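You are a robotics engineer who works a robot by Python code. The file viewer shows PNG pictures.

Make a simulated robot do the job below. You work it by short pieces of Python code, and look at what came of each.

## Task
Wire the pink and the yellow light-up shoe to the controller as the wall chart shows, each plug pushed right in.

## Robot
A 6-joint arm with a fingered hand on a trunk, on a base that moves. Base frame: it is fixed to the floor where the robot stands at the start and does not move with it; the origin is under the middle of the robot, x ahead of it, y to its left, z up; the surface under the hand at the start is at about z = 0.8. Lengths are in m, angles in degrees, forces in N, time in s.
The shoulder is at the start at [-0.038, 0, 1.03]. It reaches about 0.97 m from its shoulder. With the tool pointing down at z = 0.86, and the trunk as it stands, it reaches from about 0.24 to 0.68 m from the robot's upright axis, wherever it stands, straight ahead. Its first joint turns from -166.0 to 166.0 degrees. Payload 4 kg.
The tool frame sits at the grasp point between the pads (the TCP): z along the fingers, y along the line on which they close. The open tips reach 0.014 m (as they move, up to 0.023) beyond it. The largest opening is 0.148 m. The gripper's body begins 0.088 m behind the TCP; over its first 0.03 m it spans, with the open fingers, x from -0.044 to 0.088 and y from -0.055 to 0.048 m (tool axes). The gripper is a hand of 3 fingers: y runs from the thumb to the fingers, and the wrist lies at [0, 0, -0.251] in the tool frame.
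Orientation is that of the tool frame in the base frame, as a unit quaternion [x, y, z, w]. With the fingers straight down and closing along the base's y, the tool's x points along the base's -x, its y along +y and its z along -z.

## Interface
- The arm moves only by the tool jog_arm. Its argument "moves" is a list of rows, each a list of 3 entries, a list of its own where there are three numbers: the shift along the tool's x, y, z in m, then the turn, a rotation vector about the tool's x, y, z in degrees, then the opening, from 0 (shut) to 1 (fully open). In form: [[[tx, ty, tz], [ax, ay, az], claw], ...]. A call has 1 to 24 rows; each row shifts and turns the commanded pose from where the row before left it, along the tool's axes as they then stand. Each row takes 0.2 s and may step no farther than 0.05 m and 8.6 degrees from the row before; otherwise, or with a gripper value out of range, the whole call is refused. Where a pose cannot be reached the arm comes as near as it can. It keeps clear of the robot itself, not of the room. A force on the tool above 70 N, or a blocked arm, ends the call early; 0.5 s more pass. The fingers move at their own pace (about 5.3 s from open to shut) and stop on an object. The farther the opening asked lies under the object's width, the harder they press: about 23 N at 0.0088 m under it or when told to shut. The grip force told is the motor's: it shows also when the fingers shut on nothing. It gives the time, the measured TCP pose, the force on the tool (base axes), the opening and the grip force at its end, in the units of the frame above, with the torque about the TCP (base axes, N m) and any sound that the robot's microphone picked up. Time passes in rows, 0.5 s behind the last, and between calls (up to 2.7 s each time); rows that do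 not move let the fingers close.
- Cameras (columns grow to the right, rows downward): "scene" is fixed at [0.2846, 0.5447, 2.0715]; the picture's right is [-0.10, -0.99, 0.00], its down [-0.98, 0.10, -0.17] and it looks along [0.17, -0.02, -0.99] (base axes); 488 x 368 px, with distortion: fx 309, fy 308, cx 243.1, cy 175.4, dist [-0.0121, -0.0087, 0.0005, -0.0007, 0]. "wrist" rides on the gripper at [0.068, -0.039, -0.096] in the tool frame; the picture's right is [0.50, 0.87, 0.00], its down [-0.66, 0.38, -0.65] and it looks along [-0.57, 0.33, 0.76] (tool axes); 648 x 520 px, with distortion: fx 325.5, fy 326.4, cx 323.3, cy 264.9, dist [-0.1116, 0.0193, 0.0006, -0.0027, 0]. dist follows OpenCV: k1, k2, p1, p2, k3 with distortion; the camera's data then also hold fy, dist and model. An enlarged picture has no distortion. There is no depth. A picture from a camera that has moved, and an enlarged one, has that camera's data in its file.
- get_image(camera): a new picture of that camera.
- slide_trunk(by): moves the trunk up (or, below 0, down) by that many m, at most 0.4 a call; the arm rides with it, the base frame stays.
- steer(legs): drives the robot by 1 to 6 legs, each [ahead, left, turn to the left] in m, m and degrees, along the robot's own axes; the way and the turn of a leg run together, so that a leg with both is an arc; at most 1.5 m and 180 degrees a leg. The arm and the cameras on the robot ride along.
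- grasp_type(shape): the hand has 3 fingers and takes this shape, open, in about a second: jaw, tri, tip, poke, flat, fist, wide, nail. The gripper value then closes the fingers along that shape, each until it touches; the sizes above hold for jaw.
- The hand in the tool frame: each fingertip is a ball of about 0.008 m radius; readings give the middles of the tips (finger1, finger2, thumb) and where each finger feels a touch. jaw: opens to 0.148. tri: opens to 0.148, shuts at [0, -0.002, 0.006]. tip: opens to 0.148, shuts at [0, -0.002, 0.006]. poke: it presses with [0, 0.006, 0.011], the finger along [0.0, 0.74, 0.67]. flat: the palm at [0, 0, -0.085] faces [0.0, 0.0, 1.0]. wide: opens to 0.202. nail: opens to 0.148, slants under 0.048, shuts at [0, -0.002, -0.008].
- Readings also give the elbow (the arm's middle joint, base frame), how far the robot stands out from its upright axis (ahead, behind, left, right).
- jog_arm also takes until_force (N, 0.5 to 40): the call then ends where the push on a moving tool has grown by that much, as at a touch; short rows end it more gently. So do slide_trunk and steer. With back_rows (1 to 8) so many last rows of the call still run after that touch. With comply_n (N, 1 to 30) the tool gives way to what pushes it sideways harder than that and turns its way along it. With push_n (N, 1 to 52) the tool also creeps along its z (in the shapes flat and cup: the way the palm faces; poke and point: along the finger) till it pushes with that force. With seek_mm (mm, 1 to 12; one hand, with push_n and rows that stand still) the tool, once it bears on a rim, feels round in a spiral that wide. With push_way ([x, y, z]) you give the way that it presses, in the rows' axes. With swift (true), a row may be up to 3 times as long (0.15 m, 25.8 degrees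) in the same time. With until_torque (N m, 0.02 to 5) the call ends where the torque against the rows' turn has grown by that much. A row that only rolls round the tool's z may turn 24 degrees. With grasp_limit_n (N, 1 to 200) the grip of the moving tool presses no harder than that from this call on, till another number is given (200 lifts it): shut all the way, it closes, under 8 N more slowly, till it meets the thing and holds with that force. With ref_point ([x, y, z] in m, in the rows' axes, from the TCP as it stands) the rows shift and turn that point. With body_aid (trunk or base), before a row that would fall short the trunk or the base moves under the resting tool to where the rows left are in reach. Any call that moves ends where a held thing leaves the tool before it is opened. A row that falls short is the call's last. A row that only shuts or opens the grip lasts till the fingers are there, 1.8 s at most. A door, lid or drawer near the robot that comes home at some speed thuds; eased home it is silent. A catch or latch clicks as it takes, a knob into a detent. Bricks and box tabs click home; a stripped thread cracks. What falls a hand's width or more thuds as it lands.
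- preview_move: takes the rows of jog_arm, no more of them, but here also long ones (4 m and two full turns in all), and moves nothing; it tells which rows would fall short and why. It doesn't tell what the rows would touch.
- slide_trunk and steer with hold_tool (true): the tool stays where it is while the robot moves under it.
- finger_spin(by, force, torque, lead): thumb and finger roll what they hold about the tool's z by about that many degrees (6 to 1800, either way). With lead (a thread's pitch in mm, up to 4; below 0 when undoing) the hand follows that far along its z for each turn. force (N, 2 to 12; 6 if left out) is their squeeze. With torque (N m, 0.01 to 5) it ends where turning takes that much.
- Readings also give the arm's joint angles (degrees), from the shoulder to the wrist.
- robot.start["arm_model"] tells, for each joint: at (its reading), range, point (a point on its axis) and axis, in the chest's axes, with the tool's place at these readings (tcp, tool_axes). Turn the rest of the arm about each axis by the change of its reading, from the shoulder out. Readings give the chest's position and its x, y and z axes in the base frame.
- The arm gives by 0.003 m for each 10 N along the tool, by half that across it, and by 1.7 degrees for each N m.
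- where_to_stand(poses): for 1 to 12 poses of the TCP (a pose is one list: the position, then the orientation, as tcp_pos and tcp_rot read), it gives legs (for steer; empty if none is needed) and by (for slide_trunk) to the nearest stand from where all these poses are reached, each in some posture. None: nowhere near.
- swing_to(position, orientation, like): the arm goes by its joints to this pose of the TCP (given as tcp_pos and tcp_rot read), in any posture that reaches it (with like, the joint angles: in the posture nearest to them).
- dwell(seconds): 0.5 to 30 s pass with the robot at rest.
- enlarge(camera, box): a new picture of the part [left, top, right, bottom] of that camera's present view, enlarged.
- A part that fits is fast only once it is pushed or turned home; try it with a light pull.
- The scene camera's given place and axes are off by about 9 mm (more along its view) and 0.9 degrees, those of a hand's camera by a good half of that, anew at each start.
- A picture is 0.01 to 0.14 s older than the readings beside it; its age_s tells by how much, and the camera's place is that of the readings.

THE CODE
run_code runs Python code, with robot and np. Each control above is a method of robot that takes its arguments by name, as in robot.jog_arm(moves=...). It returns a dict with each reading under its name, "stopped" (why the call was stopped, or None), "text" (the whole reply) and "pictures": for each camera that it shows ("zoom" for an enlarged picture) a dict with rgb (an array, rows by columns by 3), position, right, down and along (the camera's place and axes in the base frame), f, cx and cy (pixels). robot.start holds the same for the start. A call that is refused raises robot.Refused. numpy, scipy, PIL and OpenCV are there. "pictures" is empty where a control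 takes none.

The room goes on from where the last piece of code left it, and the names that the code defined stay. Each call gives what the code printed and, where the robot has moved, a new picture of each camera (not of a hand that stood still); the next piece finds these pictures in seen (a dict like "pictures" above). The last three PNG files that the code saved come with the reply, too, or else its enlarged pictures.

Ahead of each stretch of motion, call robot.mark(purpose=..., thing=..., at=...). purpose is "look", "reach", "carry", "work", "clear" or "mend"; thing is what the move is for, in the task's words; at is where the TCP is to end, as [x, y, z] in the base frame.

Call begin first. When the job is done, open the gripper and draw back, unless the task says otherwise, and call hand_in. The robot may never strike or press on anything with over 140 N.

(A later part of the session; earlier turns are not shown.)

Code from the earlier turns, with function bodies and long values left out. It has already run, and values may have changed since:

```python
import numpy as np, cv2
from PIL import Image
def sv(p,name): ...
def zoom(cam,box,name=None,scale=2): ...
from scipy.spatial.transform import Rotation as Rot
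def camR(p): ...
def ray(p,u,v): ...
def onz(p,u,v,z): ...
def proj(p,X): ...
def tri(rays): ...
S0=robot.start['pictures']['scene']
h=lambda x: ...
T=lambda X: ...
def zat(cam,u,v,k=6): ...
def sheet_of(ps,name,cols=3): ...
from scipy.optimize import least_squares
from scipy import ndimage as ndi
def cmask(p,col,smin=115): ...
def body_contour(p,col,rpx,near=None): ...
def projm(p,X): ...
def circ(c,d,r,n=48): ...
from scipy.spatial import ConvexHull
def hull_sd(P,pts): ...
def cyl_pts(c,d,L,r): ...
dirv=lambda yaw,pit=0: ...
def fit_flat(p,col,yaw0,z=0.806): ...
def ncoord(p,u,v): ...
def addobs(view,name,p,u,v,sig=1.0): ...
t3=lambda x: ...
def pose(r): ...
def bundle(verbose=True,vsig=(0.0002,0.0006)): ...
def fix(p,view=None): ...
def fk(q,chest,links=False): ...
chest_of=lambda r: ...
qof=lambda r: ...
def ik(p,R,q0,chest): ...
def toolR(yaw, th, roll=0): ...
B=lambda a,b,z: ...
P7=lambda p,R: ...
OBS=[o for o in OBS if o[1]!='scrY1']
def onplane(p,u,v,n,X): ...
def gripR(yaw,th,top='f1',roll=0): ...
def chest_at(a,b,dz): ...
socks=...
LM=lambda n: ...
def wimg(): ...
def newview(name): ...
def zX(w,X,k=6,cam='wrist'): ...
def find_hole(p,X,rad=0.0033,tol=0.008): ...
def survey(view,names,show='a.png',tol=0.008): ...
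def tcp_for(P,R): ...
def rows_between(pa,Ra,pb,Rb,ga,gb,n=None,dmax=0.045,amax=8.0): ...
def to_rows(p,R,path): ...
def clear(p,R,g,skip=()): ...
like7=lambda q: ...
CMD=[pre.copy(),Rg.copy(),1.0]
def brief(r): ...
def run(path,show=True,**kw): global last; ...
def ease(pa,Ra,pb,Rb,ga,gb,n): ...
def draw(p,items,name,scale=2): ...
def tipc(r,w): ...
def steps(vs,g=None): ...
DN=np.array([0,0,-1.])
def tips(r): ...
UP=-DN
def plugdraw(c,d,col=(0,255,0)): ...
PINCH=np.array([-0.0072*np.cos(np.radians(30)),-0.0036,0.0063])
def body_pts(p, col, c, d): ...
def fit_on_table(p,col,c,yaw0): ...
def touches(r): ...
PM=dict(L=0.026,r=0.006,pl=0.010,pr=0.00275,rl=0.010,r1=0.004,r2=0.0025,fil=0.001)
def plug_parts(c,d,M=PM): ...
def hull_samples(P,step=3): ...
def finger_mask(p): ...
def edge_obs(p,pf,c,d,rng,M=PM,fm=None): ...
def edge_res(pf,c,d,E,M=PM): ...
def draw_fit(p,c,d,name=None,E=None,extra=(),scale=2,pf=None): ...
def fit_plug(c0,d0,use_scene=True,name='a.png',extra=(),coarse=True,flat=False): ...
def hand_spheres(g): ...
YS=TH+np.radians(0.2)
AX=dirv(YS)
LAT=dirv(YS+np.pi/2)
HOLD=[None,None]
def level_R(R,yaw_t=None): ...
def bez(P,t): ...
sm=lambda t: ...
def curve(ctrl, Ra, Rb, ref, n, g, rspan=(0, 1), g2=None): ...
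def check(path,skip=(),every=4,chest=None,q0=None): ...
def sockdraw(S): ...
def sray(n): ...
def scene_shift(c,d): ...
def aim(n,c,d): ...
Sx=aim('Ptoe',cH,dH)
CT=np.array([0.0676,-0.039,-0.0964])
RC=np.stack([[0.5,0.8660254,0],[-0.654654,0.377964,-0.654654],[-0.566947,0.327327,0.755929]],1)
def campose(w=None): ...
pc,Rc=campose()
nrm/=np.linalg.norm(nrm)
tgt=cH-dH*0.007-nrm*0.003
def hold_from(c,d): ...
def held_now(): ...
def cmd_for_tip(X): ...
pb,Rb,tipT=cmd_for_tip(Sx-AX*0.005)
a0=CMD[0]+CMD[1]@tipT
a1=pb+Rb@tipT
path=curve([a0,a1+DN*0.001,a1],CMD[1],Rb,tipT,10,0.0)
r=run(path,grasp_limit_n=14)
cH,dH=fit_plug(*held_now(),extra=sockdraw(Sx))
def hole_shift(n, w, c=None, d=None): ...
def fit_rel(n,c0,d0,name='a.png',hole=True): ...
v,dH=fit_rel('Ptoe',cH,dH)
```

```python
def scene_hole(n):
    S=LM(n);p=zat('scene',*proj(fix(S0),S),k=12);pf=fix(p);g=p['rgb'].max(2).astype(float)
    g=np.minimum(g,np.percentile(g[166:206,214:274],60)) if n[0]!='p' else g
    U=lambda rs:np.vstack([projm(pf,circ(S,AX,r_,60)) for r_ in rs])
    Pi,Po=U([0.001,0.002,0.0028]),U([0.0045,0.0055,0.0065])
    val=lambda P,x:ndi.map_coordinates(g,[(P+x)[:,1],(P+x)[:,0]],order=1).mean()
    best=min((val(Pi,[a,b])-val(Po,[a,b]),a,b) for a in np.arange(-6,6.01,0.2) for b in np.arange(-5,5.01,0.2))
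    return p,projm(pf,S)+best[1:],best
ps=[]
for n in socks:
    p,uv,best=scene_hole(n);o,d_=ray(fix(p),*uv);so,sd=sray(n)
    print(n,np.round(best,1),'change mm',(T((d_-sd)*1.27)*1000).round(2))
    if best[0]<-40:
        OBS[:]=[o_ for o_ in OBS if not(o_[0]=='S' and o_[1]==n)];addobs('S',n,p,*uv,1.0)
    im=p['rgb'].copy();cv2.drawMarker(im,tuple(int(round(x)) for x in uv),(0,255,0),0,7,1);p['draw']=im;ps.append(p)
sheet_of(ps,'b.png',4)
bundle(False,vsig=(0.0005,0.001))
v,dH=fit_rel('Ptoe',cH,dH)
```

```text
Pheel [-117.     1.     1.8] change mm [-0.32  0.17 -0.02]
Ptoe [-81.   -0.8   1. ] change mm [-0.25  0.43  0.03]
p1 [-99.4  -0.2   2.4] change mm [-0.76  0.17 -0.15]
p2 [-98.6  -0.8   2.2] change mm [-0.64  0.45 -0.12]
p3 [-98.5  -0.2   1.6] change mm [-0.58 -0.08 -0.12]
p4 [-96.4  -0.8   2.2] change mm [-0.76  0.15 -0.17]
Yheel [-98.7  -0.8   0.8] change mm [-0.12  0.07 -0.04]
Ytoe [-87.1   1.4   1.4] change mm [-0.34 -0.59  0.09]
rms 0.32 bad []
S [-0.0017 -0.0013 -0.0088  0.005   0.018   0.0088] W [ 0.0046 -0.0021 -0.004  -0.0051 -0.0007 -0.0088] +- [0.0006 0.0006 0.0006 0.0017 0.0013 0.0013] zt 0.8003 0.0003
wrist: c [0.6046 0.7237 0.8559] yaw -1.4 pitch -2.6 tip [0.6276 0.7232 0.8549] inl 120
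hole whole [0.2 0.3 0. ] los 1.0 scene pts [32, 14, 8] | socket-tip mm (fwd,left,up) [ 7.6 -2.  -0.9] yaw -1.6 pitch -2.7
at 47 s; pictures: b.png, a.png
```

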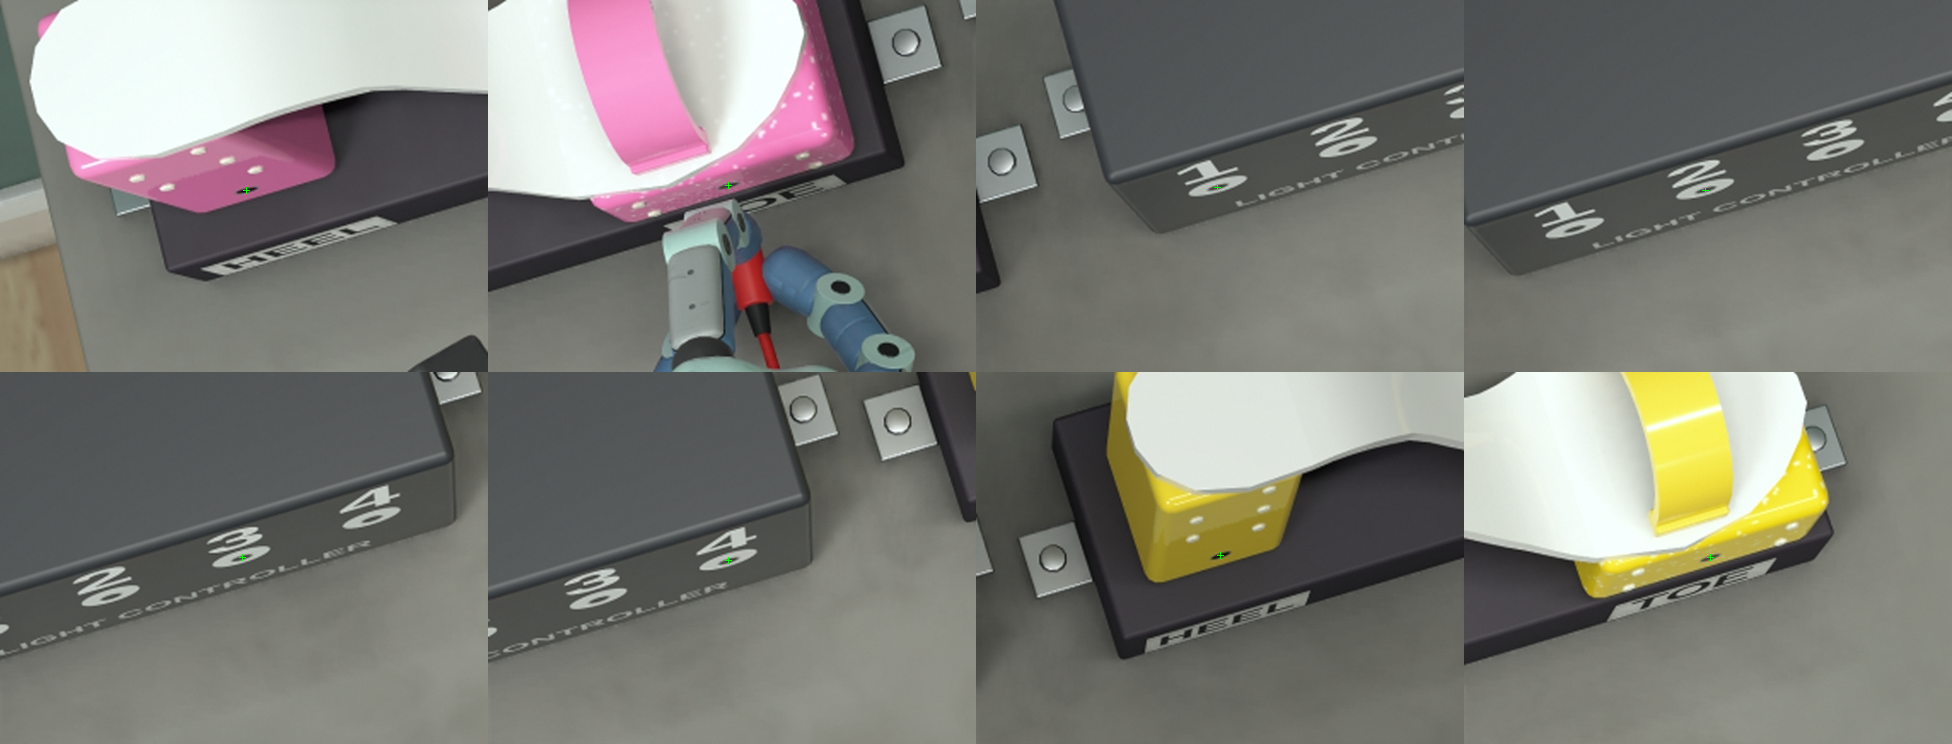

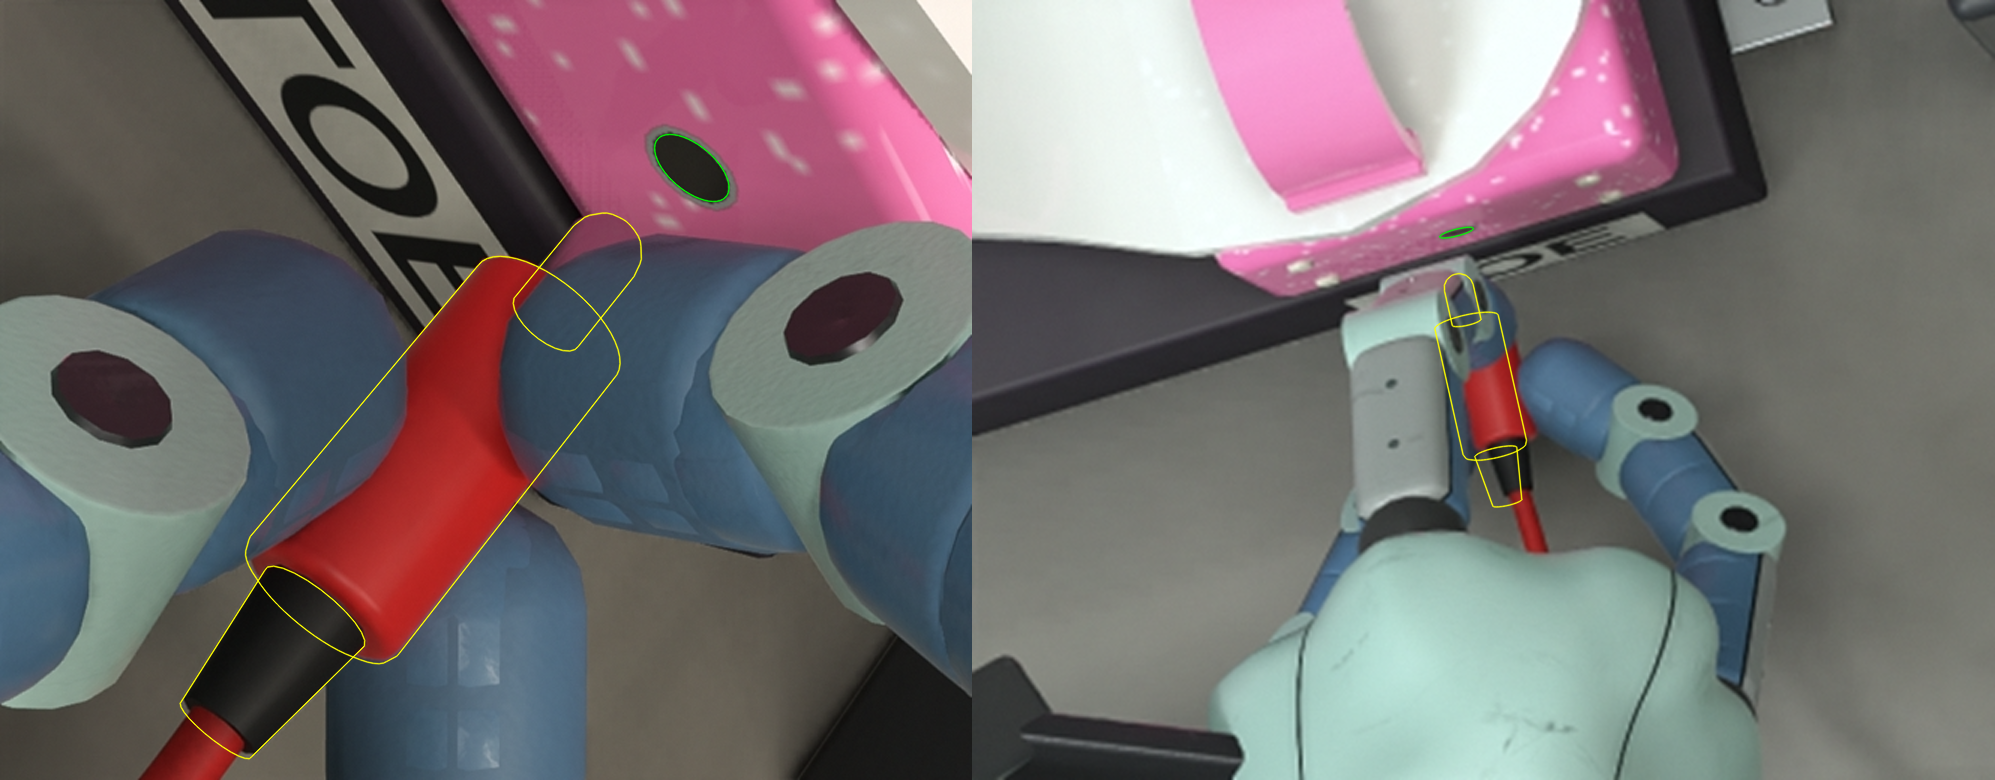

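```python
def scene_hole_in(p,n):
    S=LM(n);pf=fix(p);g=p['rgb'].max(2).astype(float);uv=projm(pf,S);u,v=np.round(uv).astype(int)
    g=np.minimum(g,np.percentile(g[max(v-20,0):v+20,u-30:u+30],60)) if n[0]!='p' else g
    U=lambda rs:np.vstack([projm(pf,circ(S,AX,r_,60)) for r_ in rs])
    Pi,Po=U([0.001,0.002,0.0028]),U([0.0045,0.0055,0.0065])
    val=lambda P,x:ndi.map_coordinates(g,[(P+x)[:,1],(P+x)[:,0]],order=1).mean()
    best=min((val(Pi,[a,b])-val(Po,[a,b]),a,b) for a in np.arange(-4,4.01,0.2) for b in np.arange(-4,4.01,0.2))
    return ray(pf,*(uv+best[1:])),best[0]
def fit_rel(n,c0,d0,name='a.png',hole=True):
    c0,d0=fit_plug(c0,d0,use_scene=False,name=None)
    S=LM(n);w=wimg();sw,how=hole_shift(n,w,c0,d0) if hole else (np.zeros(3),'none')
    zw=zat('wrist',*proj(fix(w),c0+d0*0.006),k=4.2);pfw=fix(zw);pfw['position']=pfw['position']-sw;fm=finger_mask(zw)
    zs=zat('scene',*proj(fix(S0),c0),k=10);(so,sd),q=scene_hole_in(zs,n)
    if q>-65 or (S-c0)@AX<0.026: so,sd=sray(n)
    ss=so+sd*((S-so)@sd)-S
    pfs=fix(zs);pfs['position']=pfs['position']-ss;fms=cv2.erode(finger_mask(zs),np.ones((9,9),np.uint8))
    los=S-pfw['position'];los/=np.linalg.norm(los);res=[]
    for l0 in np.arange(-0.005,0.0051,0.00125):
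        x=np.r_[c0-sw-los*l0,np.arctan2(d0[1],d0[0]),np.arcsin(d0[2]),l0]
        for rng in (3,2):
            Ew=edge_obs(zw,pfw,x[:3]+los*x[5],dirv(*x[3:5]),rng,PM,fm);Es=edge_obs(zs,pfs,x[:3],dirv(*x[3:5]),rng,PM,fms)
            if not sum(len(e) for e in Es):break
            f=lambda x:np.concatenate([edge_res(pfw,x[:3]+los*x[5],dirv(*x[3:5]),Ew),np.repeat(x[5]/0.005,4),0.7*edge_res(pfs,x[:3],dirv(*x[3:5]),Es)])
            x=least_squares(f,x,loss='cauchy',f_scale=0.6,x_scale=[1e-3]*3+[.03,.03,1e-3],max_nfev=20).x
        else: res.append((int((np.abs(edge_res(pfs,x[:3],dirv(*x[3:5]),Es))<0.6).sum()),x))
    nin,x=max(res,key=lambda t:t[0]-abs(t[1][5])*500)
    c,d=x[:3],dirv(*x[3:5]);v=S-(c+d*0.023)
    print('hole',how,(sw*1000).round(1),'ss',(T(ss)*1000).round(1),'los %.1f'%(x[5]*1000),'scene inl',nin,'| socket-tip mm (fwd,left,up)',(np.array([v@AX,v@LAT,v[2]])*1000).round(1),'yaw %.1f pitch %.1f'%(np.degrees(x[3]-YS),np.degrees(x[4])))
    if name:
        q=dict(pfw);q['position']=pfw['position']-los*x[5]
        a=draw_fit(zw,c,d,extra=sockdraw(S),scale=1.5,pf=q);b=draw_fit(zs,c,d,extra=sockdraw(S),scale=780/zs['rgb'].shape[0],pf=pfs)
        Image.fromarray(np.hstack([a,b[:780]])).save(name)
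    hold_from(c+sw+los*x[5],d)
    return v,d
v,dH=fit_rel('Ptoe',cH,dH)
```

```text
wrist: c [0.6047 0.7237 0.8559] yaw -1.3 pitch -2.6 tip [0.6276 0.7232 0.8548] inl 119
hole whole [0.2 0.3 0. ] ss [-0. -0. -0.] los -2.5 scene inl 45 | socket-tip mm (fwd,left,up) [ 5.7 -0.2  1.7] yaw -1.5 pitch -2.6
at 47 s; pictures: a.png
```

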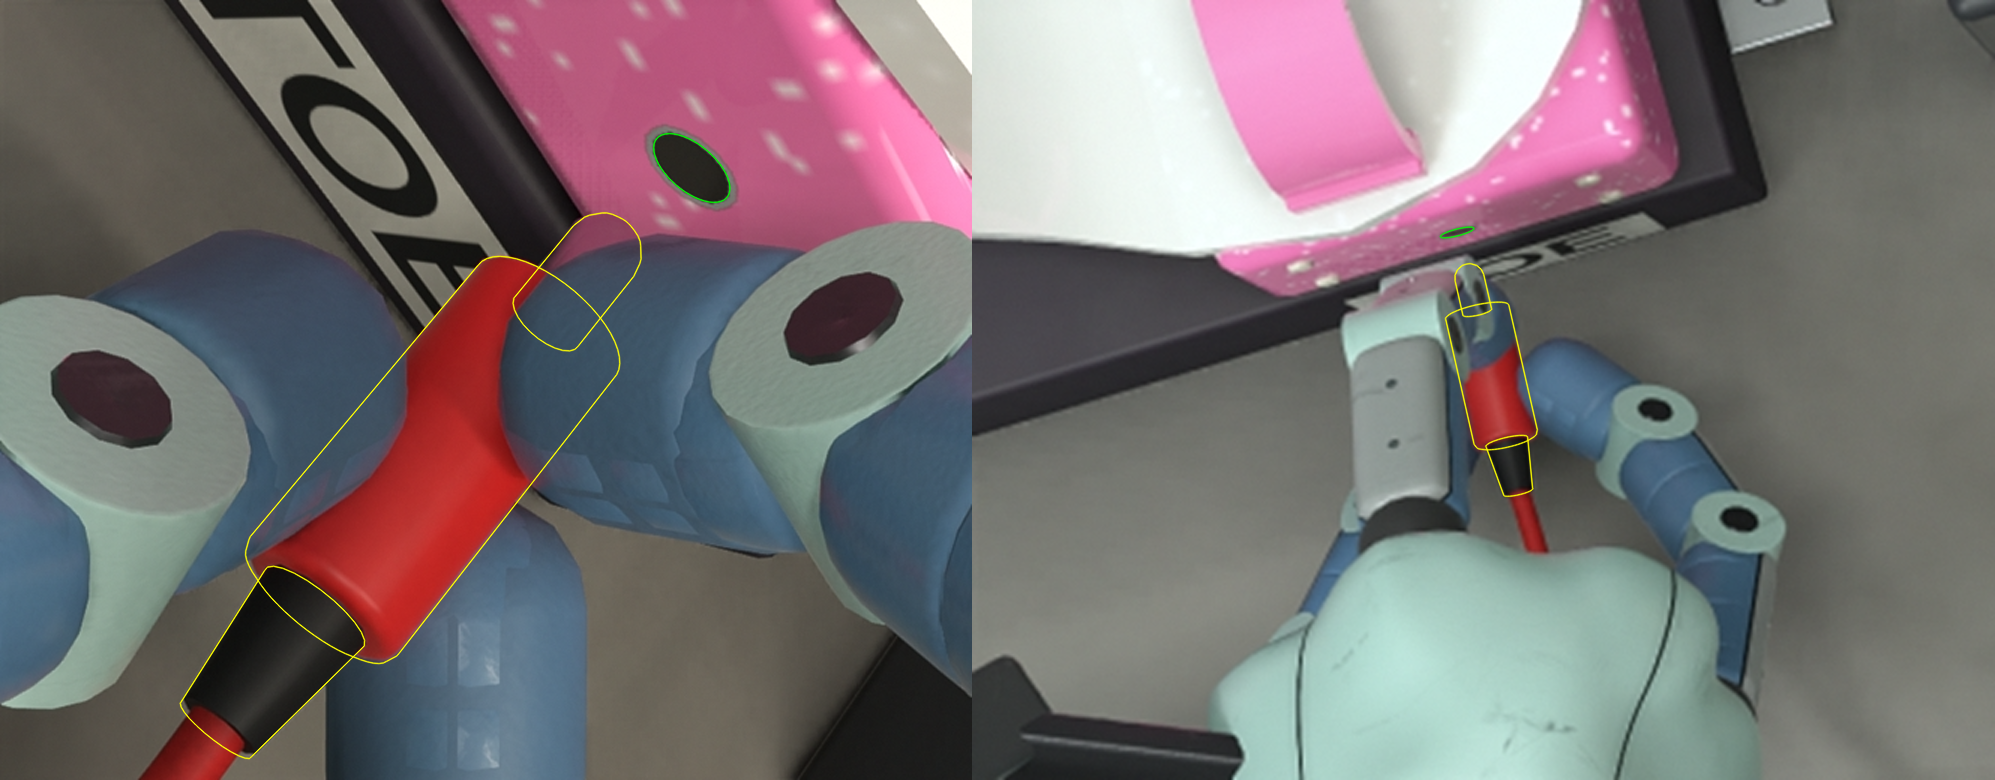

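```python
def approach(v,depth,stand=0.001,n=4):
    c,d=held_now();pb,Rb,tipT=cmd_for_tip(c+d*0.023+v-AX*stand)
    a0=CMD[0]+CMD[1]@tipT;a1=pb+Rb@tipT;fw=(a1-a0)@AX
    path=curve([a0,a1-AX*fw*0.6,a1],CMD[1],Rb,tipT,n,CMD[2],rspan=(0,0.8))
    k=int(round((stand+depth)/0.001))
    return path+[(pb+AX*0.001*(i+1),Rb,CMD[2]) for i in range(k)]
path=approach(AX*0.0059-LAT*0.0004+UP*0.0013,0.004);path+=path[-1:]*2
robot.mark(purpose='work',thing='red plug into the pink toe socket',at=[float(x) for x in path[-1][0]+AX*0.006])
r=run(path,until_force=6);print(tips(r),touches(r))
v,dH=fit_rel('Ptoe',*held_now(),hole=False)
```

```text
clock: 49.6
tcp_pos: [0.471, 0.8179, 0.8603]
tcp_rot: [0.851, 0.319, 0.411, 0.076]
force: [-2.3, -0.5, -0.7]
mean force: [-1.39, -0.51, -1.89]
wrist_torque: [-0.02, 0.02, -0.01]
grip_width: 0.0117
finger_force: 14.1
fingertips: [[0.0098, 0.0062, 0.0054], [-0.0112, 0.0056, 0.0055], [-0.0004, -0.0135, 0.0052]]
touch: [[0.0082, 0.0032, 0.0124], [-0.0088, 0.0007, 0.005], [-0.0013, -0.0078, 0.0052]]
joint angles: [-26.5, 28.5, 0.0, 111.1, 54.6, -27.9, 21.3]
joints allow a turn about the tool's z of: [150.0, -190.0]
stopped: None | T [0.6097 0.7205 0.8603] err mm [-0.5 -1.3 -1.5] deg [-0.01  0.16 -0.03] F [-2.4 -0.1 -0.7]
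[[0.6213 0.7202 0.8656]
 [0.6094 0.7099 0.8516]
 [0.6089 0.7319 0.8514]] [array([0.6247, 0.7219, 0.8588]), array([0.6088, 0.7154, 0.8516]), array([0.6103, 0.7265, 0.853 ])]
wrist: c [0.6129 0.7217 0.8556] yaw -1.5 pitch -1.7 tip [0.6359 0.7211 0.8549] inl 118
hole none [0. 0. 0.] ss [-0.   0.1  0. ] los -1.9 scene inl 41 | socket-tip mm (fwd,left,up) [-2.5  1.4  1.2] yaw -1.9 pitch -2.0
at 50 s; pictures: scene, wrist, a.png
```

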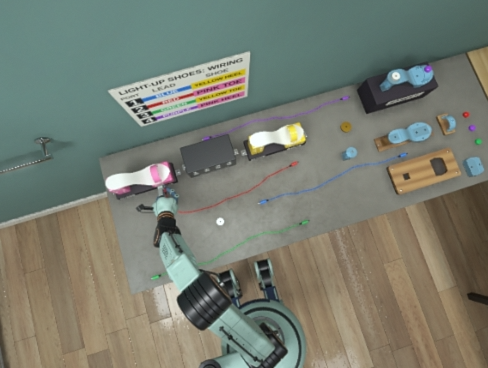

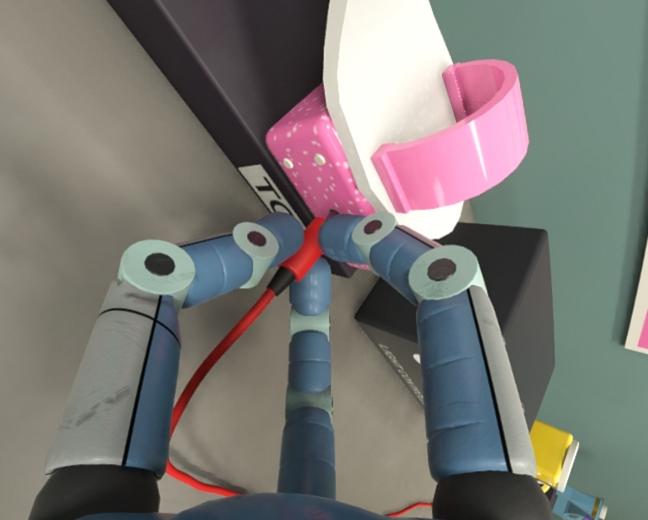

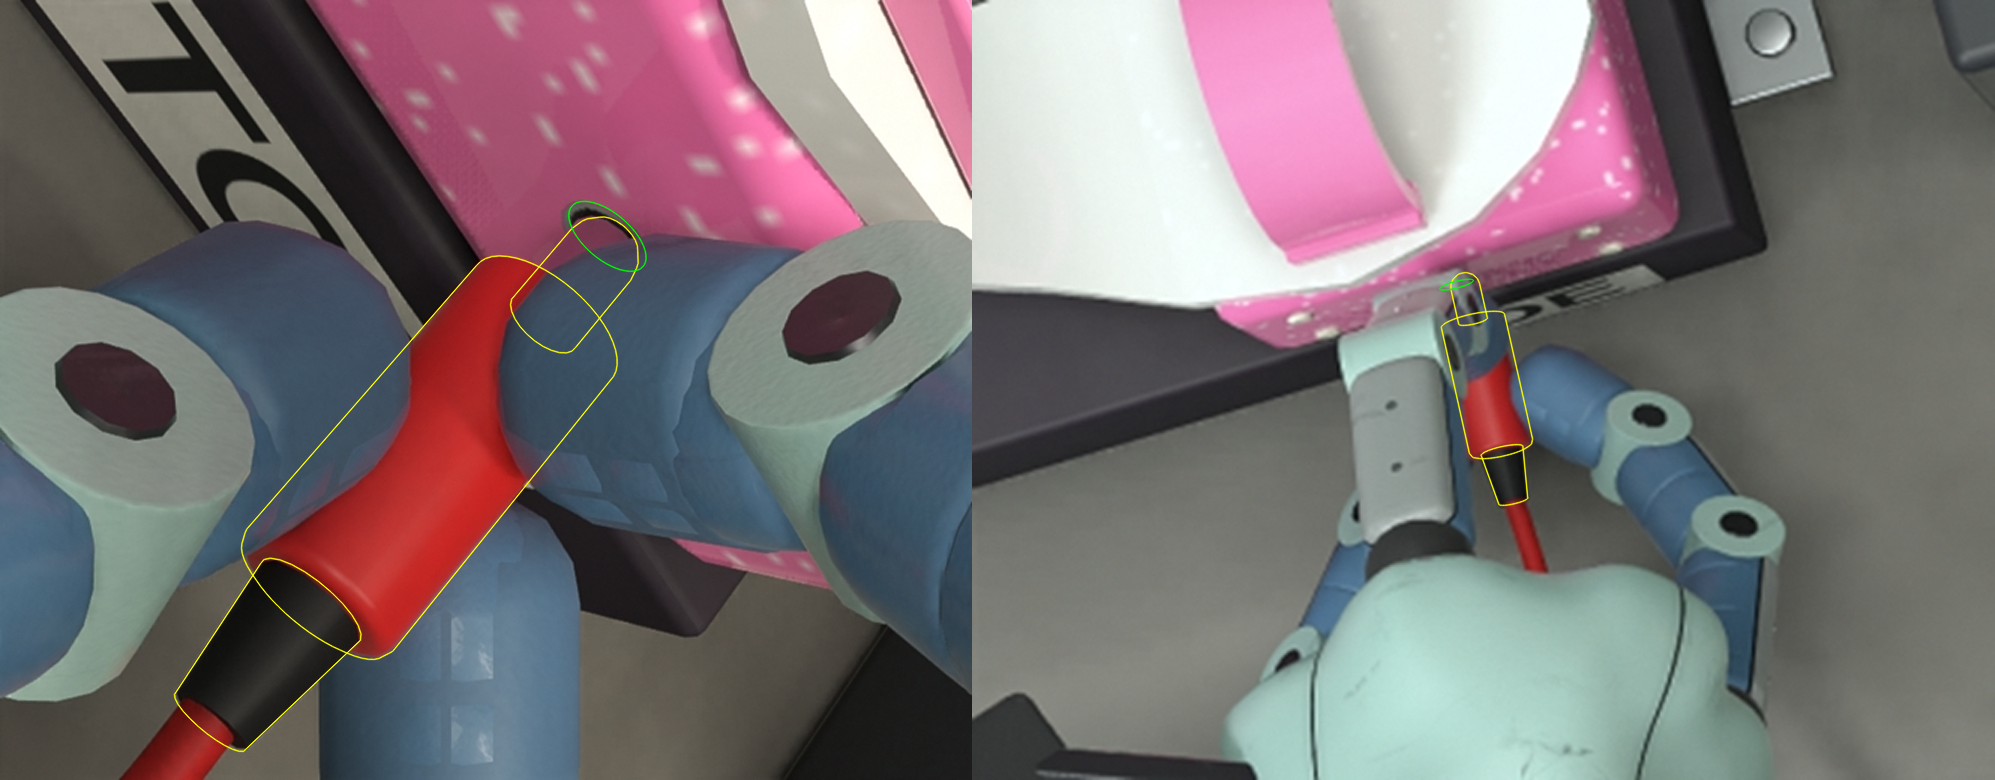

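```python
r=run(steps([DN*0.0005,DN*0.0004+AX*0.0005]+[AX*0.001]*4+[AX*0]*2),until_force=9);print(tips(r),touches(r))
v,dH=fit_rel('Ptoe',*held_now(),hole=False)
```

```text
clock: 51.4
tcp_pos: [0.4743, 0.8193, 0.8615]
tcp_rot: [0.85, 0.318, 0.412, 0.077]
force: [-8.0, -2.1, 1.1]
mean force: [-7.61, -2.59, 1.05]
wrist_torque: [-0.02, 0.01, -0.03]
grip_width: 0.0117
finger_force: 14.0
fingertips: [[0.0098, 0.0062, 0.0054], [-0.0117, 0.0055, 0.0054], [-0.0004, -0.0135, 0.0052]]
touch: [[0.0077, 0.0032, 0.0103], [-0.009, 0.0009, 0.0051], [-0.0021, -0.0077, 0.0044]]
joint angles: [-26.3, 28.9, 0.0, 110.4, 54.8, -27.6, 20.9]
joints allow a turn about the tool's z of: [150.0, -190.0]
stopped: None | T [0.6131 0.7213 0.8615] err mm [-1.5 -0.5  0.6] deg [-0.03 -0.03 -0.12] F [-8.2 -0.6  1.1]
[[0.6248 0.721  0.8668]
 [0.6125 0.7105 0.8525]
 [0.6124 0.7326 0.8526]] [array([0.6263, 0.7224, 0.8611]), array([0.6123, 0.7159, 0.8527]), array([0.6128, 0.7268, 0.8543])]
wrist: c [0.6152 0.7216 0.8563] yaw -3.0 pitch -2.5 tip [0.6382 0.7204 0.8553] inl 118
hole none [0. 0. 0.] ss [-0.   0.1  0. ] los -1.8 scene inl 37 | socket-tip mm (fwd,left,up) [-4.6  2.   0.5] yaw -3.0 pitch -2.1
at 51 s; pictures: scene, wrist, a.png
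```

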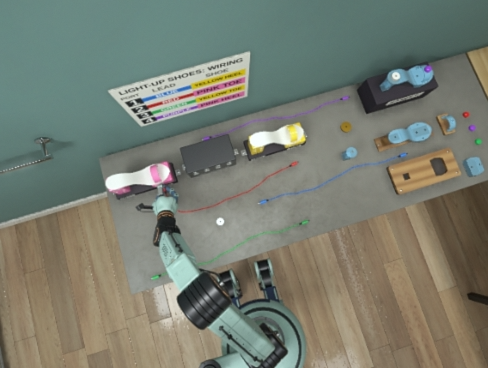

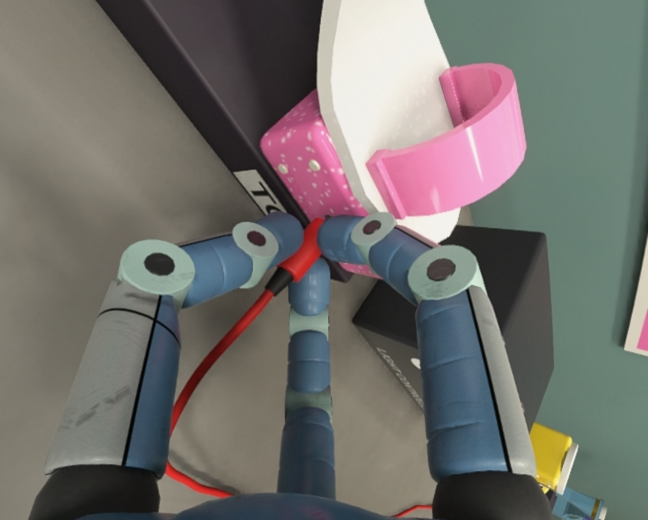

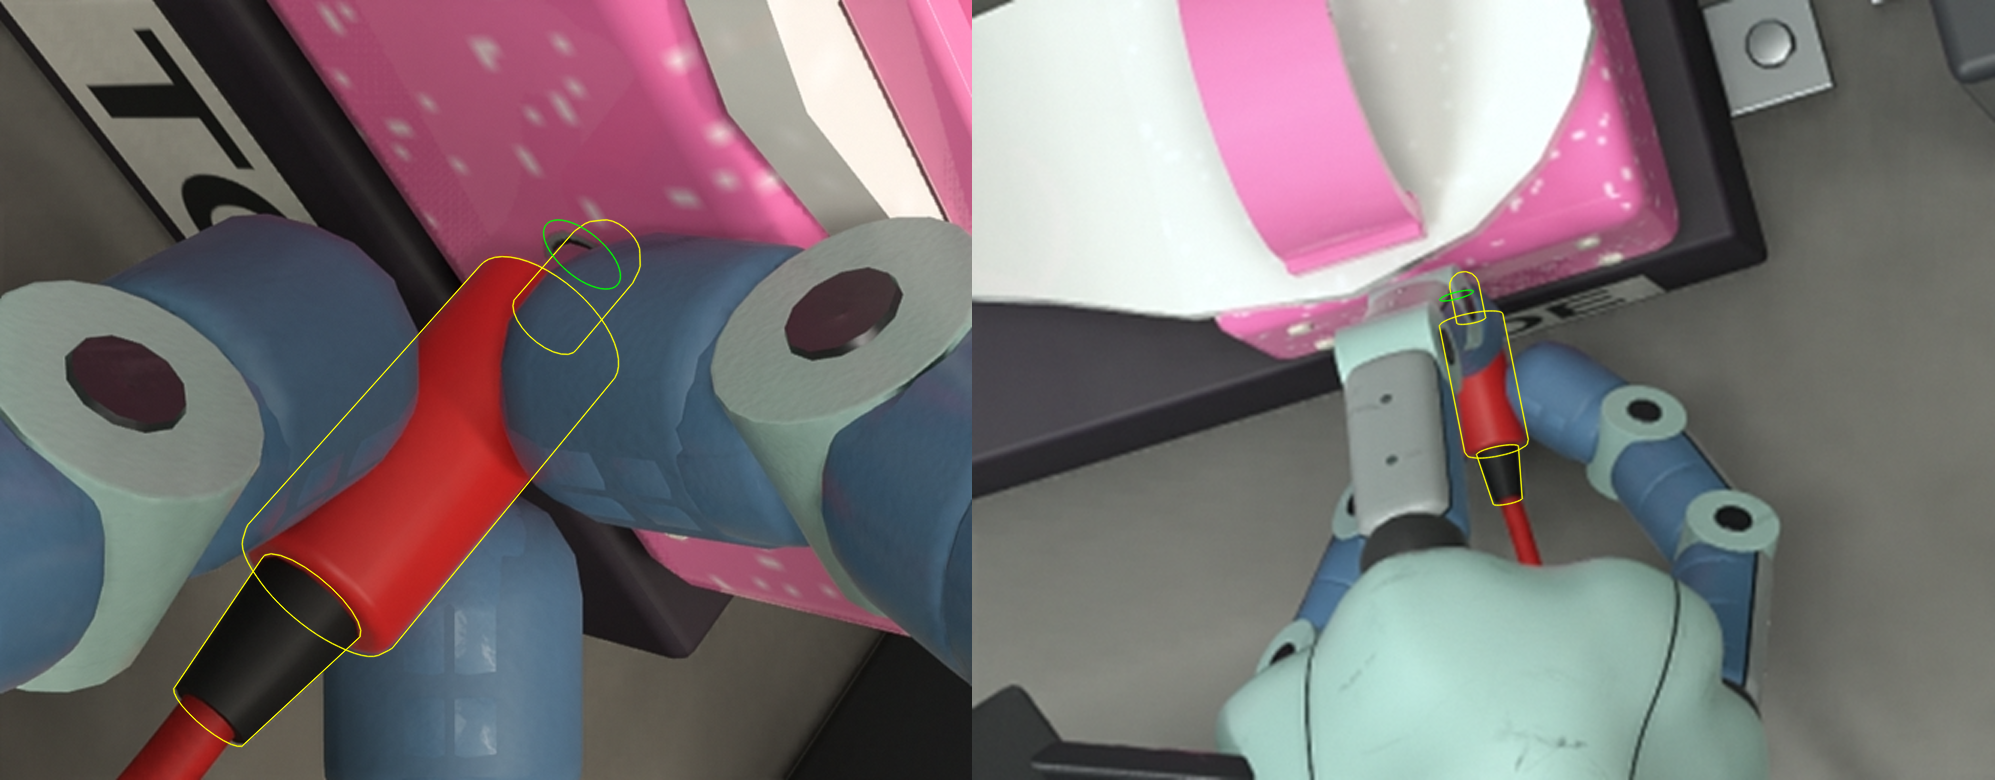

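```python
r=run(steps([AX*0.001]*6+[AX*0]*2),until_force=11);print(tips(r),touches(r))
v,dH=fit_rel('Ptoe',*held_now(),hole=False)
```

```text
clock: 53.5
tcp_pos: [0.4782, 0.8194, 0.862]
tcp_rot: [0.85, 0.318, 0.412, 0.077]
force: [-11.5, -3.9, 2.6]
mean force: [-11.2, -3.63, 1.85]
wrist_torque: [0.0, -0.05, -0.04]
grip_width: 0.0115
finger_force: 13.5
fingertips: [[0.0076, 0.0048, 0.0042], [-0.0117, 0.0033, 0.0052], [-0.0004, -0.0135, 0.0052]]
touch: [[0.0091, 0.0045, 0.0093], [-0.0081, 0.0007, 0.0051], [-0.0018, -0.0093, 0.0053]]
joint angles: [-26.1, 29.2, 0.0, 109.6, 55.2, -27.3, 20.3]
joints allow a turn about the tool's z of: [150.0, -190.0]
stopped: None | T [0.617  0.7207 0.862 ] err mm [-3.6 -1.1  1.1] deg [-0.03 -0.03 -0.12] F [-12.   -1.8   2.6]
[[0.626  0.7204 0.8661]
 [0.6155 0.7118 0.8523]
 [0.6163 0.7321 0.8531]] [array([0.6306, 0.7214, 0.8637]), array([0.6166, 0.7159, 0.8537]), array([0.617 , 0.7277, 0.8537])]
wrist: c [0.6179 0.7229 0.8566] yaw -1.6 pitch 0.2 tip [0.6409 0.7223 0.8567] inl 102
hole none [0. 0. 0.] ss [-0.   0.1  0. ] los -3.3 scene inl 44 | socket-tip mm (fwd,left,up) [-8.   0.9  0.3] yaw -2.0 pitch -0.1
at 54 s; pictures: scene, wrist, a.png
```

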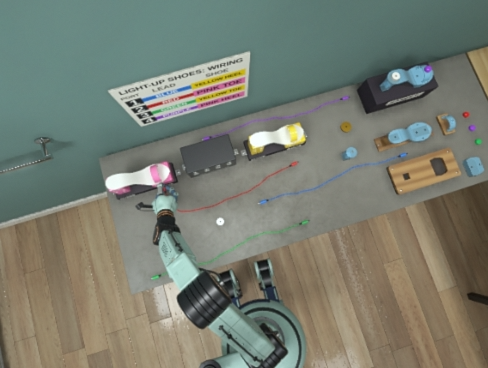

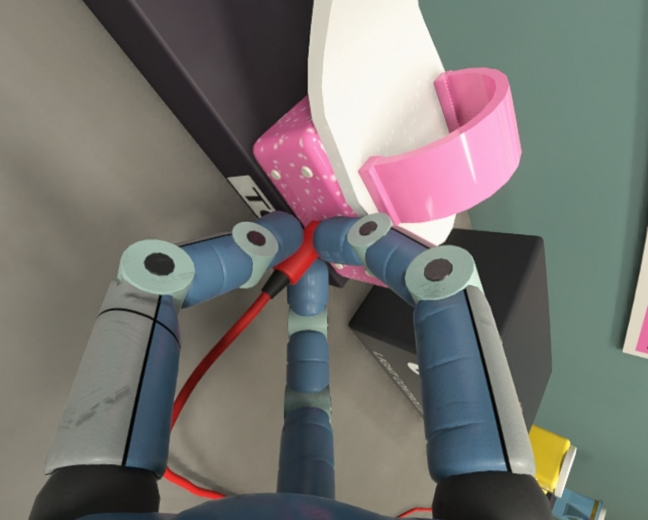

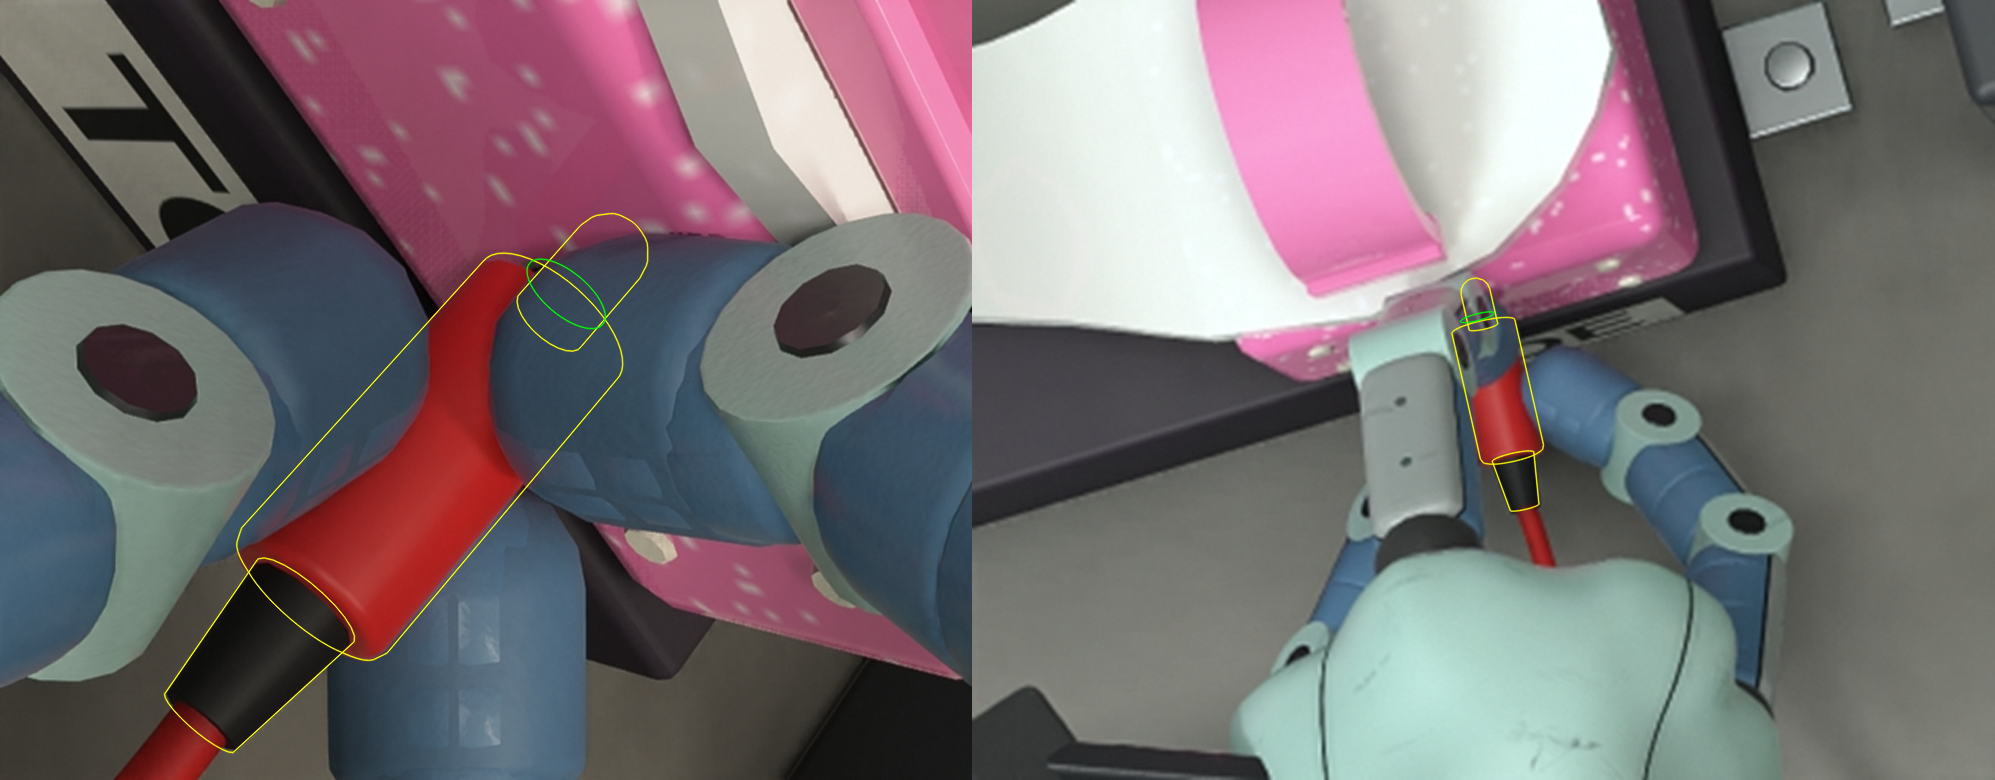

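```python
r=run(steps([AX*0.001]*5+[AX*0]*2),until_force=12);print(tips(r),touches(r))
v,dH=fit_rel('Ptoe',LM('Ptoe')-AX*0.0135,AX,hole=False)
```

```text
clock: 55.1
tcp_pos: [0.4812, 0.821, 0.8639]
tcp_rot: [0.848, 0.318, 0.417, 0.077]
force: [-16.2, -5.4, 5.4]
mean force: [-16.88, -5.18, 3.84]
wrist_torque: [0.04, -0.4, -0.03]
grip_width: 0.0121
finger_force: 14.3
fingertips: [[0.0052, 0.0029, 0.0029], [-0.0127, 0.0048, 0.0058], [-0.0004, -0.0135, 0.0052]]
touch: [[0.0104, 0.0047, 0.0067], [-0.0103, 0.0012, 0.0052], [-0.0031, -0.0074, 0.0057]]
joint angles: [-26.0, 29.5, 0.0, 109.0, 54.8, -27.5, 20.5]
joints allow a turn about the tool's z of: [150.0, -190.0]
stopped: None | T [0.6202 0.7217 0.8639] err mm [-5.4 -0.1  3. ] deg [ 0.14 -0.61 -0.01] F [-16.9  -2.4   5.4]
[[0.6263 0.7219 0.8666]
 [0.6193 0.7111 0.8537]
 [0.6196 0.7331 0.855 ]] [array([0.6327, 0.723 , 0.8683]), array([0.619 , 0.7154, 0.8543]), array([0.6205, 0.7265, 0.8553])]
wrist: c [0.6175 0.7249 0.8601] yaw -5.8 pitch -6.0 tip [0.6403 0.7226 0.8577] inl 88
hole none [0. 0. 0.] ss [-0.   0.1  0. ] los -1.6 scene inl 36 | socket-tip mm (fwd,left,up) [-6.4 -0.1 -1.5] yaw -6.8 pitch -7.3
at 55 s; pictures: scene, wrist, a.png
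```

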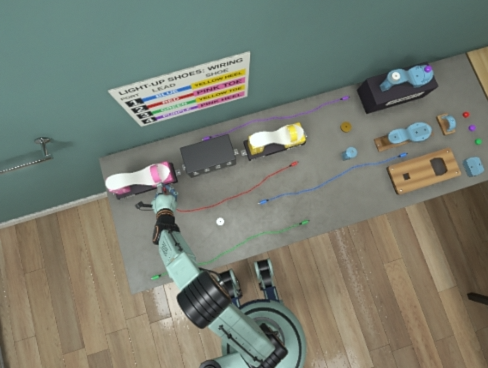

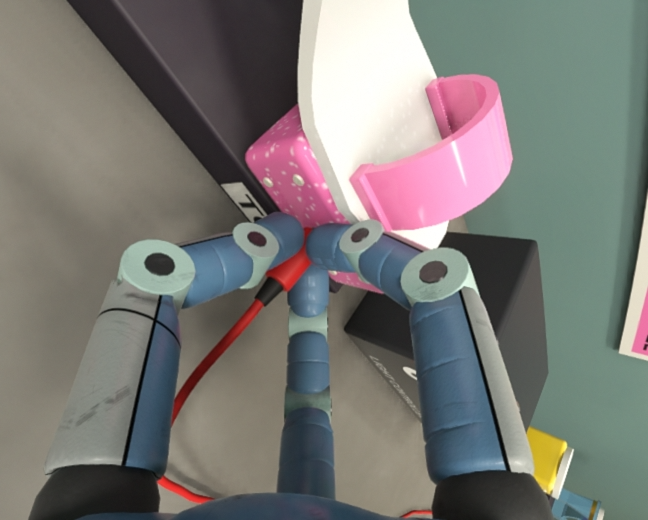

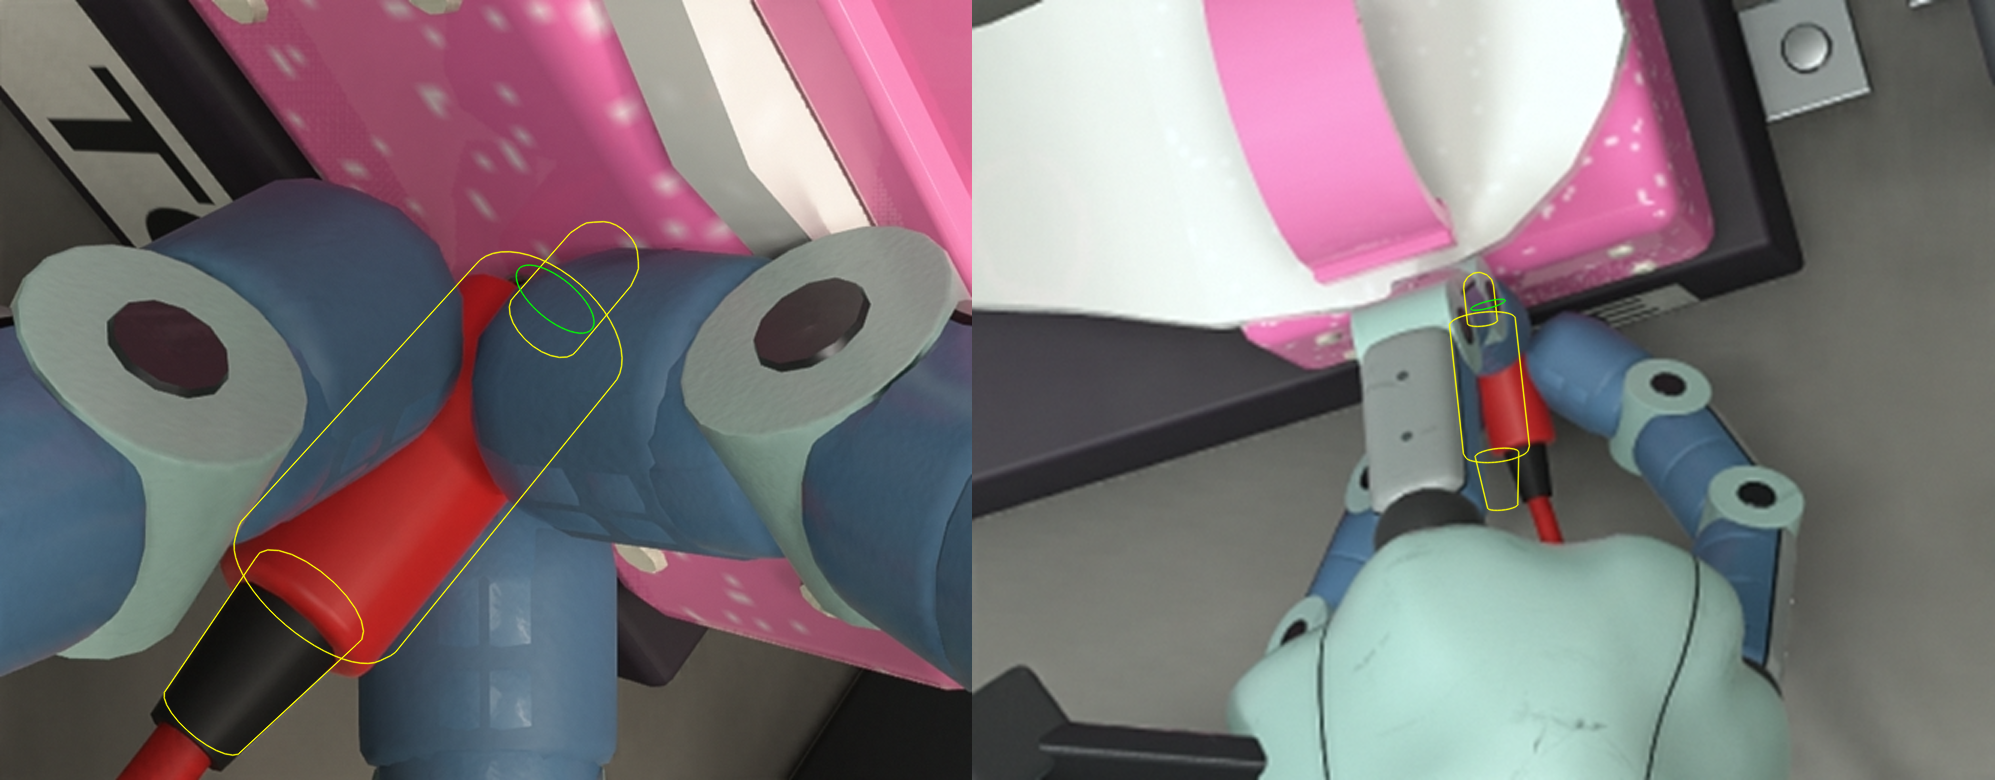

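```python
S=LM('Ptoe');Rg=gripR(YS,64)
Pp=S-AX*0.0245+UP*(-0.0025)
OFF=B(0,-0.0005,-0.001)  # actual minus commanded, at rest
robot.mark(purpose='mend',thing='red plug in the pink toe, gripped at its rear',at=[float(x) for x in tcp_for(Pp,Rg)])
p1_=steps([-AX*0.004],g=0.0)
P0=p1_[-1][0]+CMD[1]@PINCH
path=p1_+curve([P0,P0-AX*0.012,Pp-OFF],CMD[1],Rg,PINCH,8,0.19,rspan=(0.15,1));check(path)
r=run(path);print(tips(r),touches(r))
def seated(n,name='a.png'):
    # depth of a plug that sits in socket n, from the scene camera alone
    S=LM(n);zs=zat('scene',*proj(fix(S0),S-AX*0.013),k=14);so,sd=sray(n);pfs=fix(zs);pfs['position']=pfs['position']-(so+sd*((S-so)@sd)-S)
    fms=cv2.erode(finger_mask(zs),np.ones((7,7),np.uint8));res=[]
    un=lambda x:(S+LAT*x[2]-dirv(YS+x[1])*(0.013+x[0]),dirv(YS+x[1]))
    for g0 in (0,0.0015,0.003,0.005):
      for y0 in (-0.05,0,0.05):
        x=np.array([g0,y0,0])
        for rng in (4,2.5):
            E=edge_obs(zs,pfs,*un(x),rng,PM,fms);E[1]=E[1][:0]
            x=least_squares(lambda x:np.r_[edge_res(pfs,*un(x),E),x[2]/0.0005],x,loss='cauchy',f_scale=0.6,x_scale=[1e-3,.03,1e-3]).x
        res.append((int((np.abs(edge_res(pfs,*un(x),E))<0.7).sum()),x))
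    k,x=max(res,key=lambda t:t[0]);print(n,'gap mm %.1f yaw %.1f lat %.1f inl %d'%(x[0]*1000,np.degrees(x[1]),x[2]*1000,k))
    if name:
        w=wimg();zw=zX(w,S-AX*0.008,k=6);b=cv2.resize(zs['rgb'],(1023,780),interpolation=cv2.INTER_CUBIC)
        a=cv2.resize(zw['rgb'],(972,780),interpolation=cv2.INTER_CUBIC) if zw else b[:,:1]
        Image.fromarray(np.hstack([a,b])).save(name)
    return x
x=seated('Ptoe')
```

```text
rows 9 step 0.004 3.2 ikerr 0.0 margin [136.  85.  30. 108.  66. 130.] min|J5| 27 max dq 5 end [-28.  33. 117.  36. -49.  42.] clear (-0.0135, 'tip0', 'Ptoe') at row 1
clock: 57.4
tcp_pos: [0.4705, 0.8175, 0.8613]
tcp_rot: [0.796, 0.294, 0.522, 0.088]
force: [0.7, 1.1, 1.5]
wrist_torque: [0.01, 0.0, -0.02]
grip_width: 0.0283
finger_force: 0.1
fingertips: [[0.022, 0.0125, 0.0067], [-0.0186, 0.011, 0.0065], [-0.0005, -0.0239, 0.0058]]
touch: [[0.0212, 0.014, 0.0162], -, -]
joint angles: [-27.6, 32.9, 0.0, 116.9, 35.1, -48.3, 42.5]
joints allow a turn about the tool's z of: [130.0, -210.0]
stopped: None | T [0.6091 0.7202 0.8613] err mm [ 1.6 -1.7 -1. ] deg [0.13 0.11 0.13] F [0.9 1.  1.5]
[[0.6262 0.7204 0.8811]
 [0.6104 0.7014 0.8489]
 [0.6087 0.7407 0.8477]] [array([0.6348, 0.7188, 0.8769]), None, None]
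Ptoe gap mm 3.0 yaw 0.4 lat -0.1 inl 71
at 57 s; pictures: scene, wrist, a.png
```

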